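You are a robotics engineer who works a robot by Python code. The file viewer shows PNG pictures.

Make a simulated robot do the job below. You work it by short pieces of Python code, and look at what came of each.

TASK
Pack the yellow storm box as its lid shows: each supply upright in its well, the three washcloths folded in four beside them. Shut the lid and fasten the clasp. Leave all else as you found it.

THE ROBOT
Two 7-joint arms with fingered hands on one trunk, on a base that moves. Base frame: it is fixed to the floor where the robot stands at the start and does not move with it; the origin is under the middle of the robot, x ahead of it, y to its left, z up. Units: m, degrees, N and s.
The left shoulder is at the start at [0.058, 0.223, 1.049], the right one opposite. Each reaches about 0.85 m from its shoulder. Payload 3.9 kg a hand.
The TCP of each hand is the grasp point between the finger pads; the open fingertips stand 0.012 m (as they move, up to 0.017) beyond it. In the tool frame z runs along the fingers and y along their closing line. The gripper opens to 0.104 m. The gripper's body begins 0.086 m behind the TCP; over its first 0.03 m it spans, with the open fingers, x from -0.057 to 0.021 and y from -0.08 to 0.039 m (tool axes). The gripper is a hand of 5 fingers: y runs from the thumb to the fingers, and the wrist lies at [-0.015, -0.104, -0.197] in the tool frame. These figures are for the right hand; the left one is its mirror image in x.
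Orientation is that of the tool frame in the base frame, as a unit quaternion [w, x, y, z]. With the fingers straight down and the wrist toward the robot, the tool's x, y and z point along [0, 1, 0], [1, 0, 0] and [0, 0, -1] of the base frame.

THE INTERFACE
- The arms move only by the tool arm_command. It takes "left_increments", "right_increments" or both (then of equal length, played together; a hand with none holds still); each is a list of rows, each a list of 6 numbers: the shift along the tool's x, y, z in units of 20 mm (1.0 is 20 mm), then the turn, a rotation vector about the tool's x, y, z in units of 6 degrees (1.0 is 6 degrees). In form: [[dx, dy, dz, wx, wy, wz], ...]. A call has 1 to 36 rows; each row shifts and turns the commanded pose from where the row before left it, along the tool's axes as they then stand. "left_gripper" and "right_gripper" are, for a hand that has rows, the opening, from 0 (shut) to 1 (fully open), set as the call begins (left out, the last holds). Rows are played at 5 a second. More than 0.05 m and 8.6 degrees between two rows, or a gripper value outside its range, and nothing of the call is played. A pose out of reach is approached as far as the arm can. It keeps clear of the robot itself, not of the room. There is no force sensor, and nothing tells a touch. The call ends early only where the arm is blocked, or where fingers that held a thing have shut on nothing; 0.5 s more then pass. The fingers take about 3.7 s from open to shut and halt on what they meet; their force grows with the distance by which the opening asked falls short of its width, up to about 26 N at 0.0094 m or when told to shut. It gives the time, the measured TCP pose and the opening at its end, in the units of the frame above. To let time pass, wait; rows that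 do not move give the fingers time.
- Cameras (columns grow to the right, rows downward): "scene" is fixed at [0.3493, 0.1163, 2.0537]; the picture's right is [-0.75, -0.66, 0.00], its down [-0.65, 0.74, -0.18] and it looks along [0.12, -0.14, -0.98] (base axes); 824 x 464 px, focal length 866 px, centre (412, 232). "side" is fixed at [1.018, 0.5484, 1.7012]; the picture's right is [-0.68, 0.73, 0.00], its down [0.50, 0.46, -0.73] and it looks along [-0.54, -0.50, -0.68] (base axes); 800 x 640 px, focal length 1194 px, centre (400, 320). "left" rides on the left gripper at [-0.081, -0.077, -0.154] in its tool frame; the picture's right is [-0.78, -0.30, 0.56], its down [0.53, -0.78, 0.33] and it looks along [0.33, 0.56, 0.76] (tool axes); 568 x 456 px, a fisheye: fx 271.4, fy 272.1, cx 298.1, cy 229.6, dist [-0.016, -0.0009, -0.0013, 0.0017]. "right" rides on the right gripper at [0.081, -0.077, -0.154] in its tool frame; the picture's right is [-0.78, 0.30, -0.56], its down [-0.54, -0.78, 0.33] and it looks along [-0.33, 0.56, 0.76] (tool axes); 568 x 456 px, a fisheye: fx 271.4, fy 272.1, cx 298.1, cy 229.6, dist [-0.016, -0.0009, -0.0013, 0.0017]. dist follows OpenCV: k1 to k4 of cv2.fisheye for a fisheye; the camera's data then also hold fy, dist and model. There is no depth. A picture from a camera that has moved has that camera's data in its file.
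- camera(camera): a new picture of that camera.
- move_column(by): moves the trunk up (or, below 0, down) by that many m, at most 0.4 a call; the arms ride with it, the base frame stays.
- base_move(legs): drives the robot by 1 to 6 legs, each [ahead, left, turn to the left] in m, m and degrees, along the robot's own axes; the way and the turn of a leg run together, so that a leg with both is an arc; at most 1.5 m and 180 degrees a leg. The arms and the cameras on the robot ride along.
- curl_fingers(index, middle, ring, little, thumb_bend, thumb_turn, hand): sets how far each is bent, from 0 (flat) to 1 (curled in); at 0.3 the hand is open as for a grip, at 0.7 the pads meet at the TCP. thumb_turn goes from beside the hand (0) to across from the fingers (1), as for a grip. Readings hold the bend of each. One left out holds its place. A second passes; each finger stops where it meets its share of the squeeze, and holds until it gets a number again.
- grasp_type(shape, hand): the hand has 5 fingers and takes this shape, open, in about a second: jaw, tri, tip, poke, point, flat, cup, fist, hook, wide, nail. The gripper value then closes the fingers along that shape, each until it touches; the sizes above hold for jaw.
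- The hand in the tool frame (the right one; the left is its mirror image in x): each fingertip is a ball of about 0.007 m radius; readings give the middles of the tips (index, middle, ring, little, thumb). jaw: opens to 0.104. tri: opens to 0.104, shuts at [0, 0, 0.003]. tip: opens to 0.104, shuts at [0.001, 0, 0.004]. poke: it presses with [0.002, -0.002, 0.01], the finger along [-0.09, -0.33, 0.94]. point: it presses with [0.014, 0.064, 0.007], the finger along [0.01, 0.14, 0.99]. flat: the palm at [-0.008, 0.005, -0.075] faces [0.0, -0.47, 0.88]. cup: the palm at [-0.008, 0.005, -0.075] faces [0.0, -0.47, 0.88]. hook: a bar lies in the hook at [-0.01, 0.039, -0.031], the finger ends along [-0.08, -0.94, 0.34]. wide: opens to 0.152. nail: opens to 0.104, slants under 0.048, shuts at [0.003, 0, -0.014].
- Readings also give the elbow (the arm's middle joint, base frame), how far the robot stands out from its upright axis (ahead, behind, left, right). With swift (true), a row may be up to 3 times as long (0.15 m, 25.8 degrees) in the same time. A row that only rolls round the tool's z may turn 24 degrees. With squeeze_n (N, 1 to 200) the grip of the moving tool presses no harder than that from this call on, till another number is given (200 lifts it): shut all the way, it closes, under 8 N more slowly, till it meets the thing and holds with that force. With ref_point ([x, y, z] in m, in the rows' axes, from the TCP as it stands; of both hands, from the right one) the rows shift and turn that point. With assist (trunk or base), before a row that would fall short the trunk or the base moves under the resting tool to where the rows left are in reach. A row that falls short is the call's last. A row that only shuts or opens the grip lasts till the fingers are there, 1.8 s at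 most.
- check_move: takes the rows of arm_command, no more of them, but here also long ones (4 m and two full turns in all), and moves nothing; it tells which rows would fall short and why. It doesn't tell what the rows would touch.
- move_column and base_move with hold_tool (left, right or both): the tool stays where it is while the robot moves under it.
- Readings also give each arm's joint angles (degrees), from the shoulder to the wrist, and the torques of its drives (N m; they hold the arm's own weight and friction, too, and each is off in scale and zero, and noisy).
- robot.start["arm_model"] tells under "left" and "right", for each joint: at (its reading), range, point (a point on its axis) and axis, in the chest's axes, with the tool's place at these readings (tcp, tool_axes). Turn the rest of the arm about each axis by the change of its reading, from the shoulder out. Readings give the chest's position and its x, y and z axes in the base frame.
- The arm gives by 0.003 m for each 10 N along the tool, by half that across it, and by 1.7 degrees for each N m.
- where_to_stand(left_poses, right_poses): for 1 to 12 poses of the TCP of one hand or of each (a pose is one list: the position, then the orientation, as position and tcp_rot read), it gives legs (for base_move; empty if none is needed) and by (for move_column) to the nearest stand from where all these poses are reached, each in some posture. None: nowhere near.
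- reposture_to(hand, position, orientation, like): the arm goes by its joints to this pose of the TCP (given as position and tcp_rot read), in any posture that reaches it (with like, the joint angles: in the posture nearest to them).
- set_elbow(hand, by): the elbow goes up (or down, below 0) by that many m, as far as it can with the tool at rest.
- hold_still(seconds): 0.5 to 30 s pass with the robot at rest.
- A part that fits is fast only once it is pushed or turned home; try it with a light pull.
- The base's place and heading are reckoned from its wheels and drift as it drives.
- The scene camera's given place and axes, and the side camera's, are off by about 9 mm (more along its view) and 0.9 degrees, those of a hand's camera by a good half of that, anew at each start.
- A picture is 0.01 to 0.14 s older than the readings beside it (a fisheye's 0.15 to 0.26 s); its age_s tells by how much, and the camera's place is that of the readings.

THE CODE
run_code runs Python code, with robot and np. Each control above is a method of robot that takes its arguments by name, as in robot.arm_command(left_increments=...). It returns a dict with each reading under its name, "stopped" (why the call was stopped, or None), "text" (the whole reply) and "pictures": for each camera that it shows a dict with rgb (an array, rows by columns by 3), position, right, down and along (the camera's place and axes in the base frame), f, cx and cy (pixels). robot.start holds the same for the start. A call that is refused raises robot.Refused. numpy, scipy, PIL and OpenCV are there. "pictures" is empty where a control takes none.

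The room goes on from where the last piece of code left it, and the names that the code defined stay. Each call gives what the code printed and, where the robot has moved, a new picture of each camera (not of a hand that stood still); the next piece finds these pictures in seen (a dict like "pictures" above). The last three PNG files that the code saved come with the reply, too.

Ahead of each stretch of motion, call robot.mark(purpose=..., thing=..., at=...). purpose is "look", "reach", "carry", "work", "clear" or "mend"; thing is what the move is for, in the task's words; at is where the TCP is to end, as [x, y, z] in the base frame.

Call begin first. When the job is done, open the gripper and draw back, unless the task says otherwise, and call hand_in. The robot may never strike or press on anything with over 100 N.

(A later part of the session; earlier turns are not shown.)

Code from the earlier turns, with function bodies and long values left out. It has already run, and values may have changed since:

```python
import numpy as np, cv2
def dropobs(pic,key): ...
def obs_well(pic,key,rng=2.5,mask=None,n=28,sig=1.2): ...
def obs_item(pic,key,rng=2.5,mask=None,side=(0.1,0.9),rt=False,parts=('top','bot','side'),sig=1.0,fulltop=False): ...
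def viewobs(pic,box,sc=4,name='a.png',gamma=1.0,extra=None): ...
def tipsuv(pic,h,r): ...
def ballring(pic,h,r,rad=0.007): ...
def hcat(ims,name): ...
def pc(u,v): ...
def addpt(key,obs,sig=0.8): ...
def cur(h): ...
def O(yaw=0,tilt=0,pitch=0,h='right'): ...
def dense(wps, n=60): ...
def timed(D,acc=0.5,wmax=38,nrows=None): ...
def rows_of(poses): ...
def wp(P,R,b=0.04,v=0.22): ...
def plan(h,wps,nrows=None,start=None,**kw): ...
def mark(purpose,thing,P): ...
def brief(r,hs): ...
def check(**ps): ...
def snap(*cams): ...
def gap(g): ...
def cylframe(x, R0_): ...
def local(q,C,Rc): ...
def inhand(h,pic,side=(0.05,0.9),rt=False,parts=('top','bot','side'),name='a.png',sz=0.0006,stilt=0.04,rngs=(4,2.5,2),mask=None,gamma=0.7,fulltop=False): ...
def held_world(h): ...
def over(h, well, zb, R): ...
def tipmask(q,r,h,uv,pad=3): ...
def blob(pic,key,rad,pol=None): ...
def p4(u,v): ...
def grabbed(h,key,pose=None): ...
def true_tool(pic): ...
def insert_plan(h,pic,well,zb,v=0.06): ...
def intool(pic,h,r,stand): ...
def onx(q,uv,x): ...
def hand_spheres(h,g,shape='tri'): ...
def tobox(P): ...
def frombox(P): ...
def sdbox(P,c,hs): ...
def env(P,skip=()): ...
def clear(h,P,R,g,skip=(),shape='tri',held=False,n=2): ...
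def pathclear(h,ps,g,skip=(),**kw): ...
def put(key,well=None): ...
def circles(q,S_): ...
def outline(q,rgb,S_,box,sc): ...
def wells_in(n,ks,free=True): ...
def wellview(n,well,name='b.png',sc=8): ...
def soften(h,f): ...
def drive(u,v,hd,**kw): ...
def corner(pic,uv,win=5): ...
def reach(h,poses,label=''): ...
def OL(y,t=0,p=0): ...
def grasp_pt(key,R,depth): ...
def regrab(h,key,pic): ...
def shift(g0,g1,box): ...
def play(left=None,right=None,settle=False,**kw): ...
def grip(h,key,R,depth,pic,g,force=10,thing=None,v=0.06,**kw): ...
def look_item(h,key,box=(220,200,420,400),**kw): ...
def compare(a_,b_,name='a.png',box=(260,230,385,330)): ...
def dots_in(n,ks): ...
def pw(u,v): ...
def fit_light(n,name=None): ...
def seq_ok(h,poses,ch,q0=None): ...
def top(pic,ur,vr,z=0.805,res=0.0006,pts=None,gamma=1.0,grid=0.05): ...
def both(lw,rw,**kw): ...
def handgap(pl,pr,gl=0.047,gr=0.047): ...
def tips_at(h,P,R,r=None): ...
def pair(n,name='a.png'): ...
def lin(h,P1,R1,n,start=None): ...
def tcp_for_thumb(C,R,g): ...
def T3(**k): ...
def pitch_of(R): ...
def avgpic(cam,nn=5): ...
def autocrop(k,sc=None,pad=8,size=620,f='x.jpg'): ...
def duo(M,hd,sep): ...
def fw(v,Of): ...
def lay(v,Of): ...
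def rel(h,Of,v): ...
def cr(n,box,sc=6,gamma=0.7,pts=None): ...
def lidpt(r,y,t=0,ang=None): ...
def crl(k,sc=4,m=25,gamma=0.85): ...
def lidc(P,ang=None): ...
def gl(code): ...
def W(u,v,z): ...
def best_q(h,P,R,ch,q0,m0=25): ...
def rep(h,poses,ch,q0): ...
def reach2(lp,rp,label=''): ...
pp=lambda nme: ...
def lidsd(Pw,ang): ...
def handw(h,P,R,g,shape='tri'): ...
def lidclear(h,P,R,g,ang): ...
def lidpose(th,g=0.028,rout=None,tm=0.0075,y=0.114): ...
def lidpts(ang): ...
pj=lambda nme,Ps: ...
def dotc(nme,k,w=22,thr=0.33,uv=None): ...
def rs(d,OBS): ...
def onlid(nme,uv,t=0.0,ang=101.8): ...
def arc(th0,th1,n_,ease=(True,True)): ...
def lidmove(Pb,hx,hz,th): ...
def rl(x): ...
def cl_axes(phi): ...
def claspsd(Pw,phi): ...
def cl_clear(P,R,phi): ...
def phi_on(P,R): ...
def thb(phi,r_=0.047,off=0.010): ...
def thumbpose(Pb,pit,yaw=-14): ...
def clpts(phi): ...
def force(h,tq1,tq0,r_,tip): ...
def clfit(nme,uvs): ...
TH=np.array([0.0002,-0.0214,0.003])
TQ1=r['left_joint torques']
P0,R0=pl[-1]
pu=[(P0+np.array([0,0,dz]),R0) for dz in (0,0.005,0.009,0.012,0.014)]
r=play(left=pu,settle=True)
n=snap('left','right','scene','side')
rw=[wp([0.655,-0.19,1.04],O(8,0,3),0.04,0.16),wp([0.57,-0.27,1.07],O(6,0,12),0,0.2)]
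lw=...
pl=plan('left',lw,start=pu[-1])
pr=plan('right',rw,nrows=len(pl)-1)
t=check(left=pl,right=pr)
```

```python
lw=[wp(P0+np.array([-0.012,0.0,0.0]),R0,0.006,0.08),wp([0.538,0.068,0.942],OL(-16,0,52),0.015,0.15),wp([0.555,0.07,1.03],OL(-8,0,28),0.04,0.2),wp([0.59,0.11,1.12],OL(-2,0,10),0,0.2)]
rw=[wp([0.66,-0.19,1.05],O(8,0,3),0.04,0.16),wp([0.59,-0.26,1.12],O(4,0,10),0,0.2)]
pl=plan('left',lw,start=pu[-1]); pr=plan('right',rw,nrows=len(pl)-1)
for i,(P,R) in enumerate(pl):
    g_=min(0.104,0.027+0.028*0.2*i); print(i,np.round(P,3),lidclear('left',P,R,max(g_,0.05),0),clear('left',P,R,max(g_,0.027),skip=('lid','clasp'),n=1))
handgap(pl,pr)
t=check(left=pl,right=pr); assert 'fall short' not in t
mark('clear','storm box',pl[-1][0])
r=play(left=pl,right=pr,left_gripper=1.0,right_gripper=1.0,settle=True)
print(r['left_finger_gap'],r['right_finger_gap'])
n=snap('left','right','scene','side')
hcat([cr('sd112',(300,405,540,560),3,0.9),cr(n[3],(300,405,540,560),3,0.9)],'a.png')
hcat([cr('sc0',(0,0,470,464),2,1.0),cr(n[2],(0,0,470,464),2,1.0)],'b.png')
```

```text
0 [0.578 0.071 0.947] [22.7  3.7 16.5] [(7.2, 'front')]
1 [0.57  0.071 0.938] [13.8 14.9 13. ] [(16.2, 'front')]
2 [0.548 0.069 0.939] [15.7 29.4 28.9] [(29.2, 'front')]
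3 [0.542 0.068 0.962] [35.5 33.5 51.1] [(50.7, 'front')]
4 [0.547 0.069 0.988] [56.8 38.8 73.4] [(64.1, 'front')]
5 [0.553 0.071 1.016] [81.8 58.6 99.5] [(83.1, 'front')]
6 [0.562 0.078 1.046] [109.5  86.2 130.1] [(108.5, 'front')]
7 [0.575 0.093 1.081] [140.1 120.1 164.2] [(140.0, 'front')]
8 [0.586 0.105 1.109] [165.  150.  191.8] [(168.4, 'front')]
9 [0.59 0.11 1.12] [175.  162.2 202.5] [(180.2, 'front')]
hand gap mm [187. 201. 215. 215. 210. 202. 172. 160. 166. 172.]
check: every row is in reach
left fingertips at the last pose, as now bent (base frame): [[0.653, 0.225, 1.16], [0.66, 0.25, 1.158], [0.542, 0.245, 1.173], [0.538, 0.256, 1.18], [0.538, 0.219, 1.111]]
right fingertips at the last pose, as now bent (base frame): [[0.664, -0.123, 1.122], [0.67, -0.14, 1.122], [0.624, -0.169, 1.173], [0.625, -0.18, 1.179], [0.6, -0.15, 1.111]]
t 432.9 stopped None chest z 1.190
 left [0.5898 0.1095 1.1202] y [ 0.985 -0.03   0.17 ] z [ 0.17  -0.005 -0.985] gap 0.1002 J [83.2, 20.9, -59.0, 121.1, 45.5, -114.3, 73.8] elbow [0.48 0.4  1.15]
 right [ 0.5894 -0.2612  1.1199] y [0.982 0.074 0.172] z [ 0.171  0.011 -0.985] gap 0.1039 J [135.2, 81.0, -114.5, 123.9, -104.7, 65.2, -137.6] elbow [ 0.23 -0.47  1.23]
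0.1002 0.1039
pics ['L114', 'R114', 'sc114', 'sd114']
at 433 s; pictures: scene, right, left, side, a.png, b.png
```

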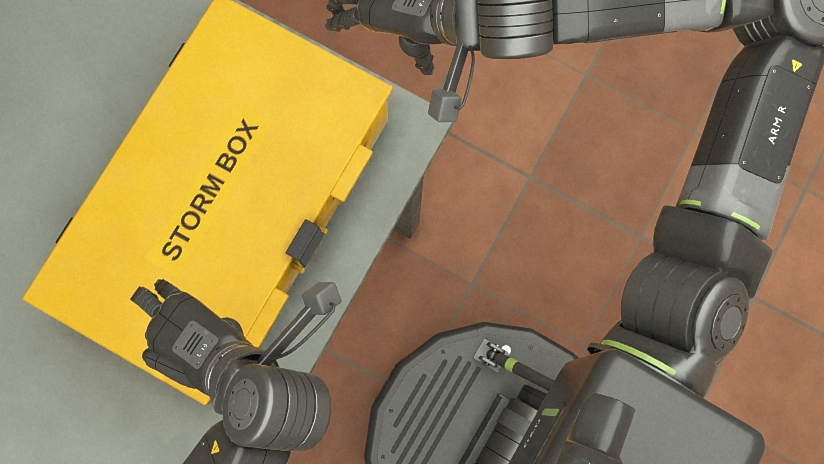

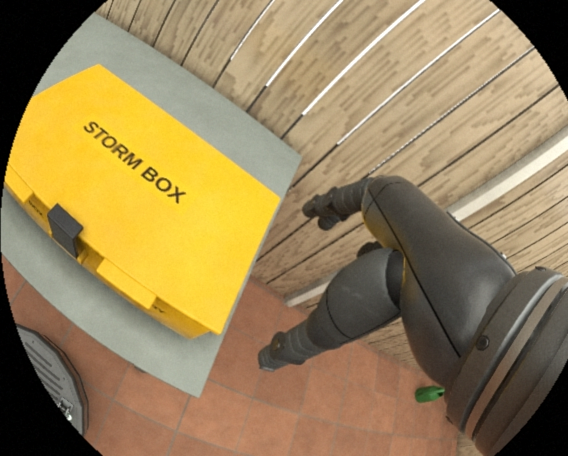

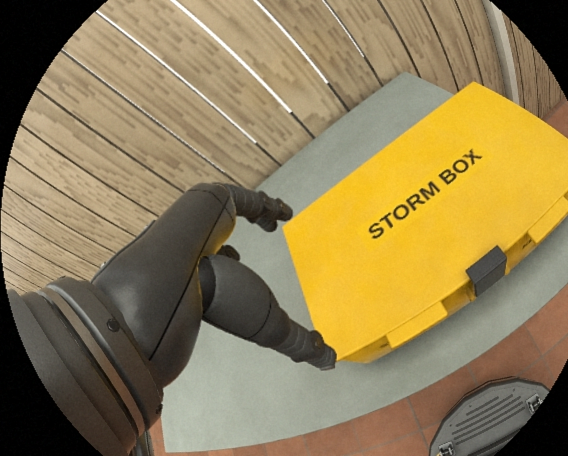

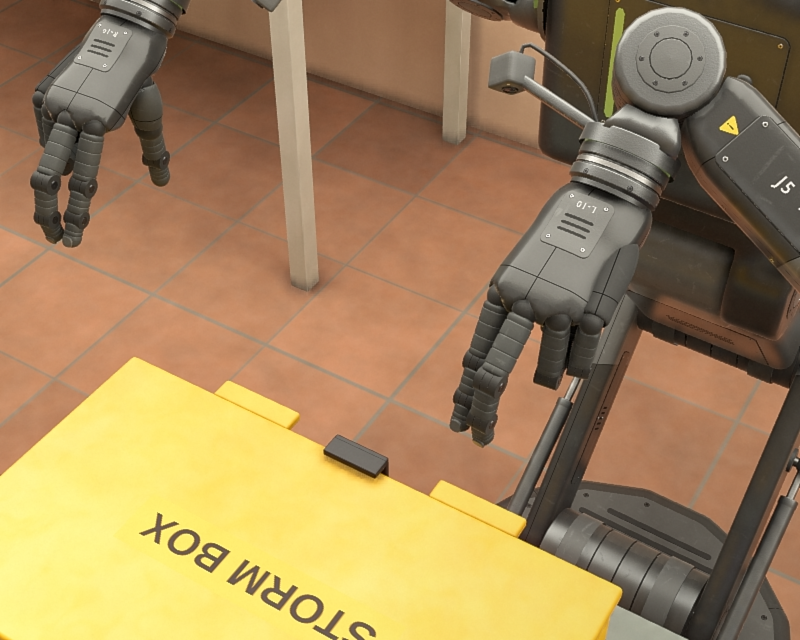

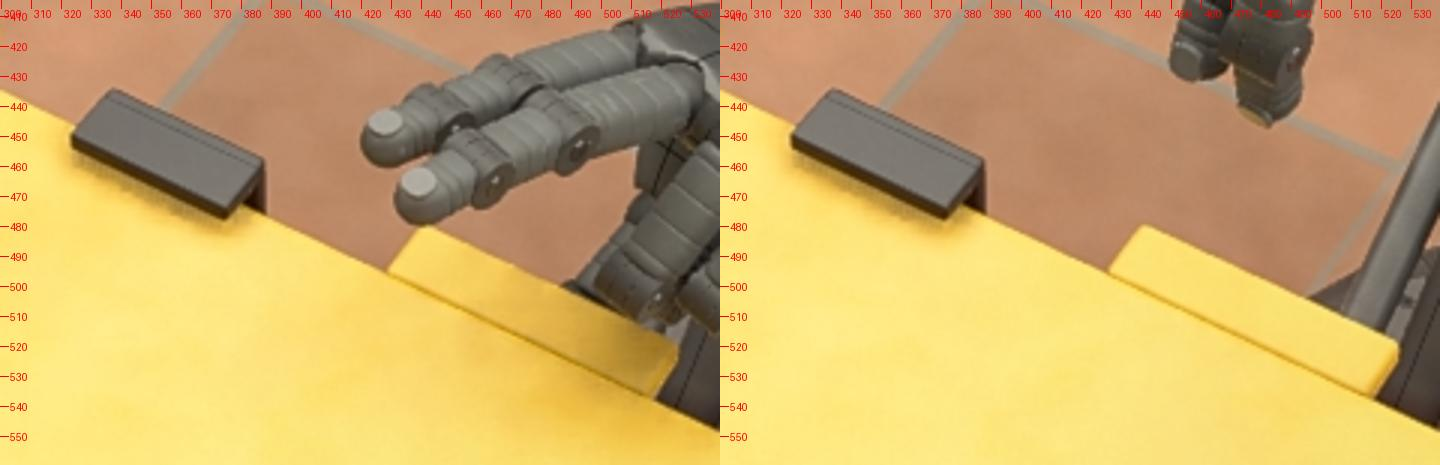

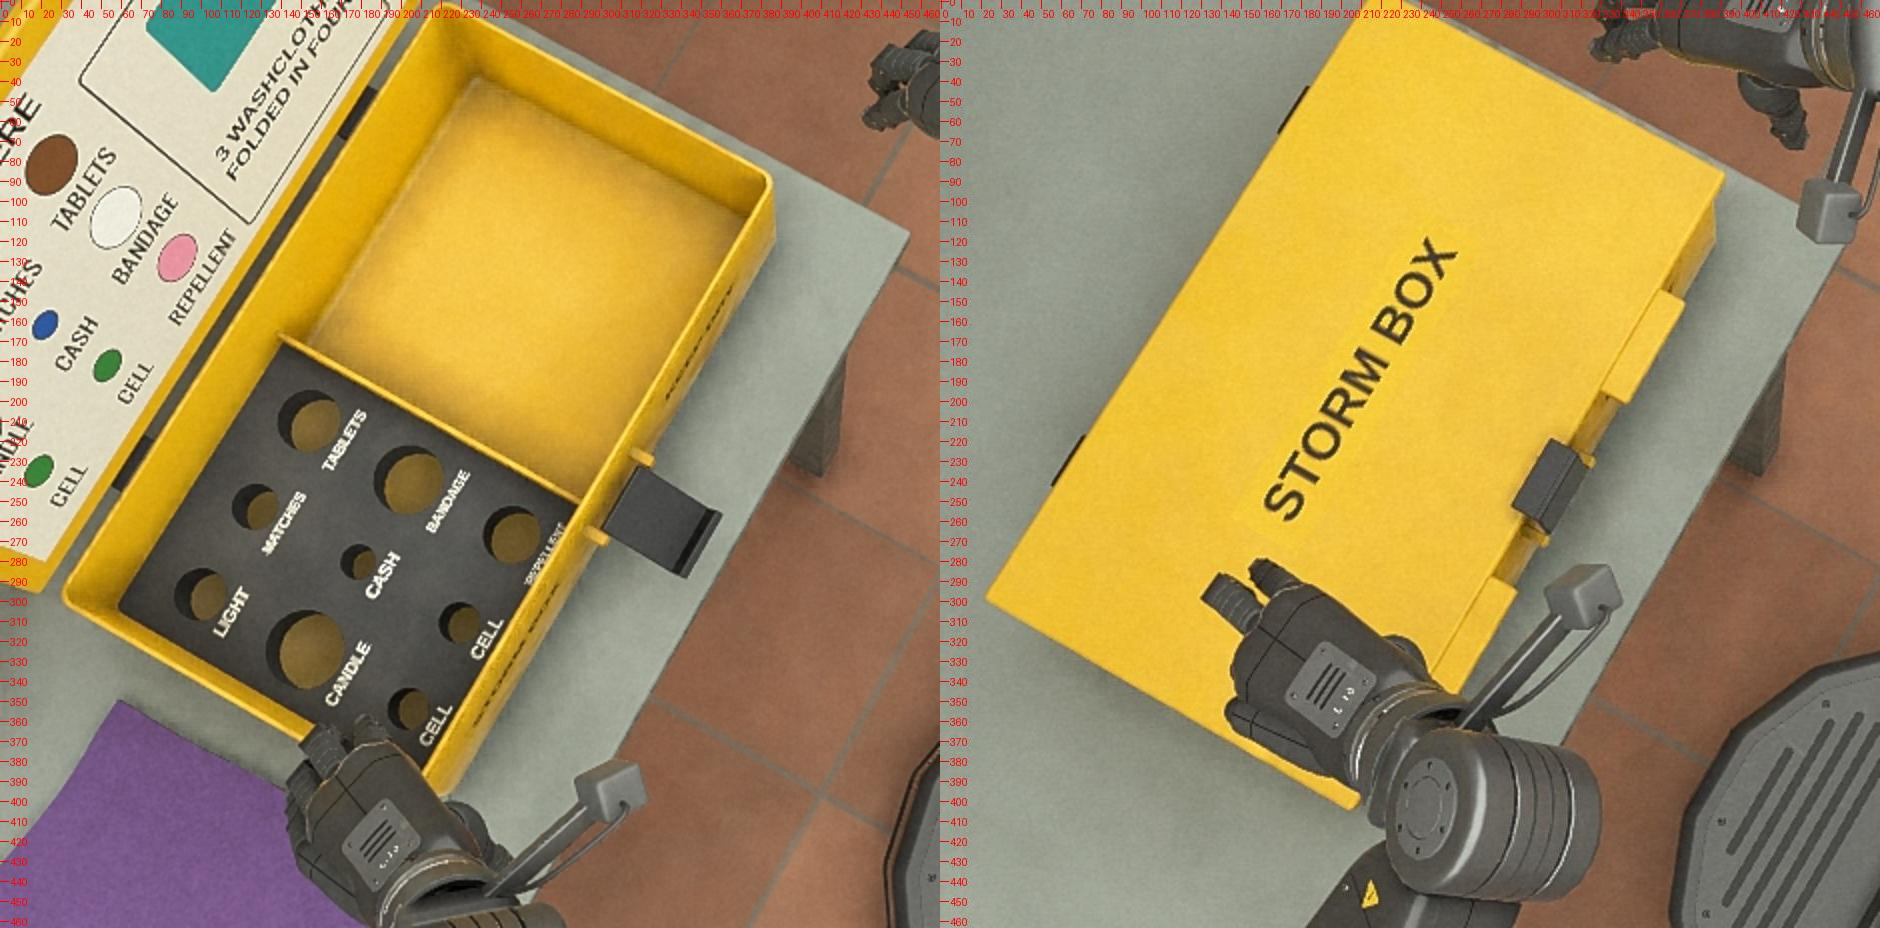

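Request:
hand_in()

```text
Handed in.
```

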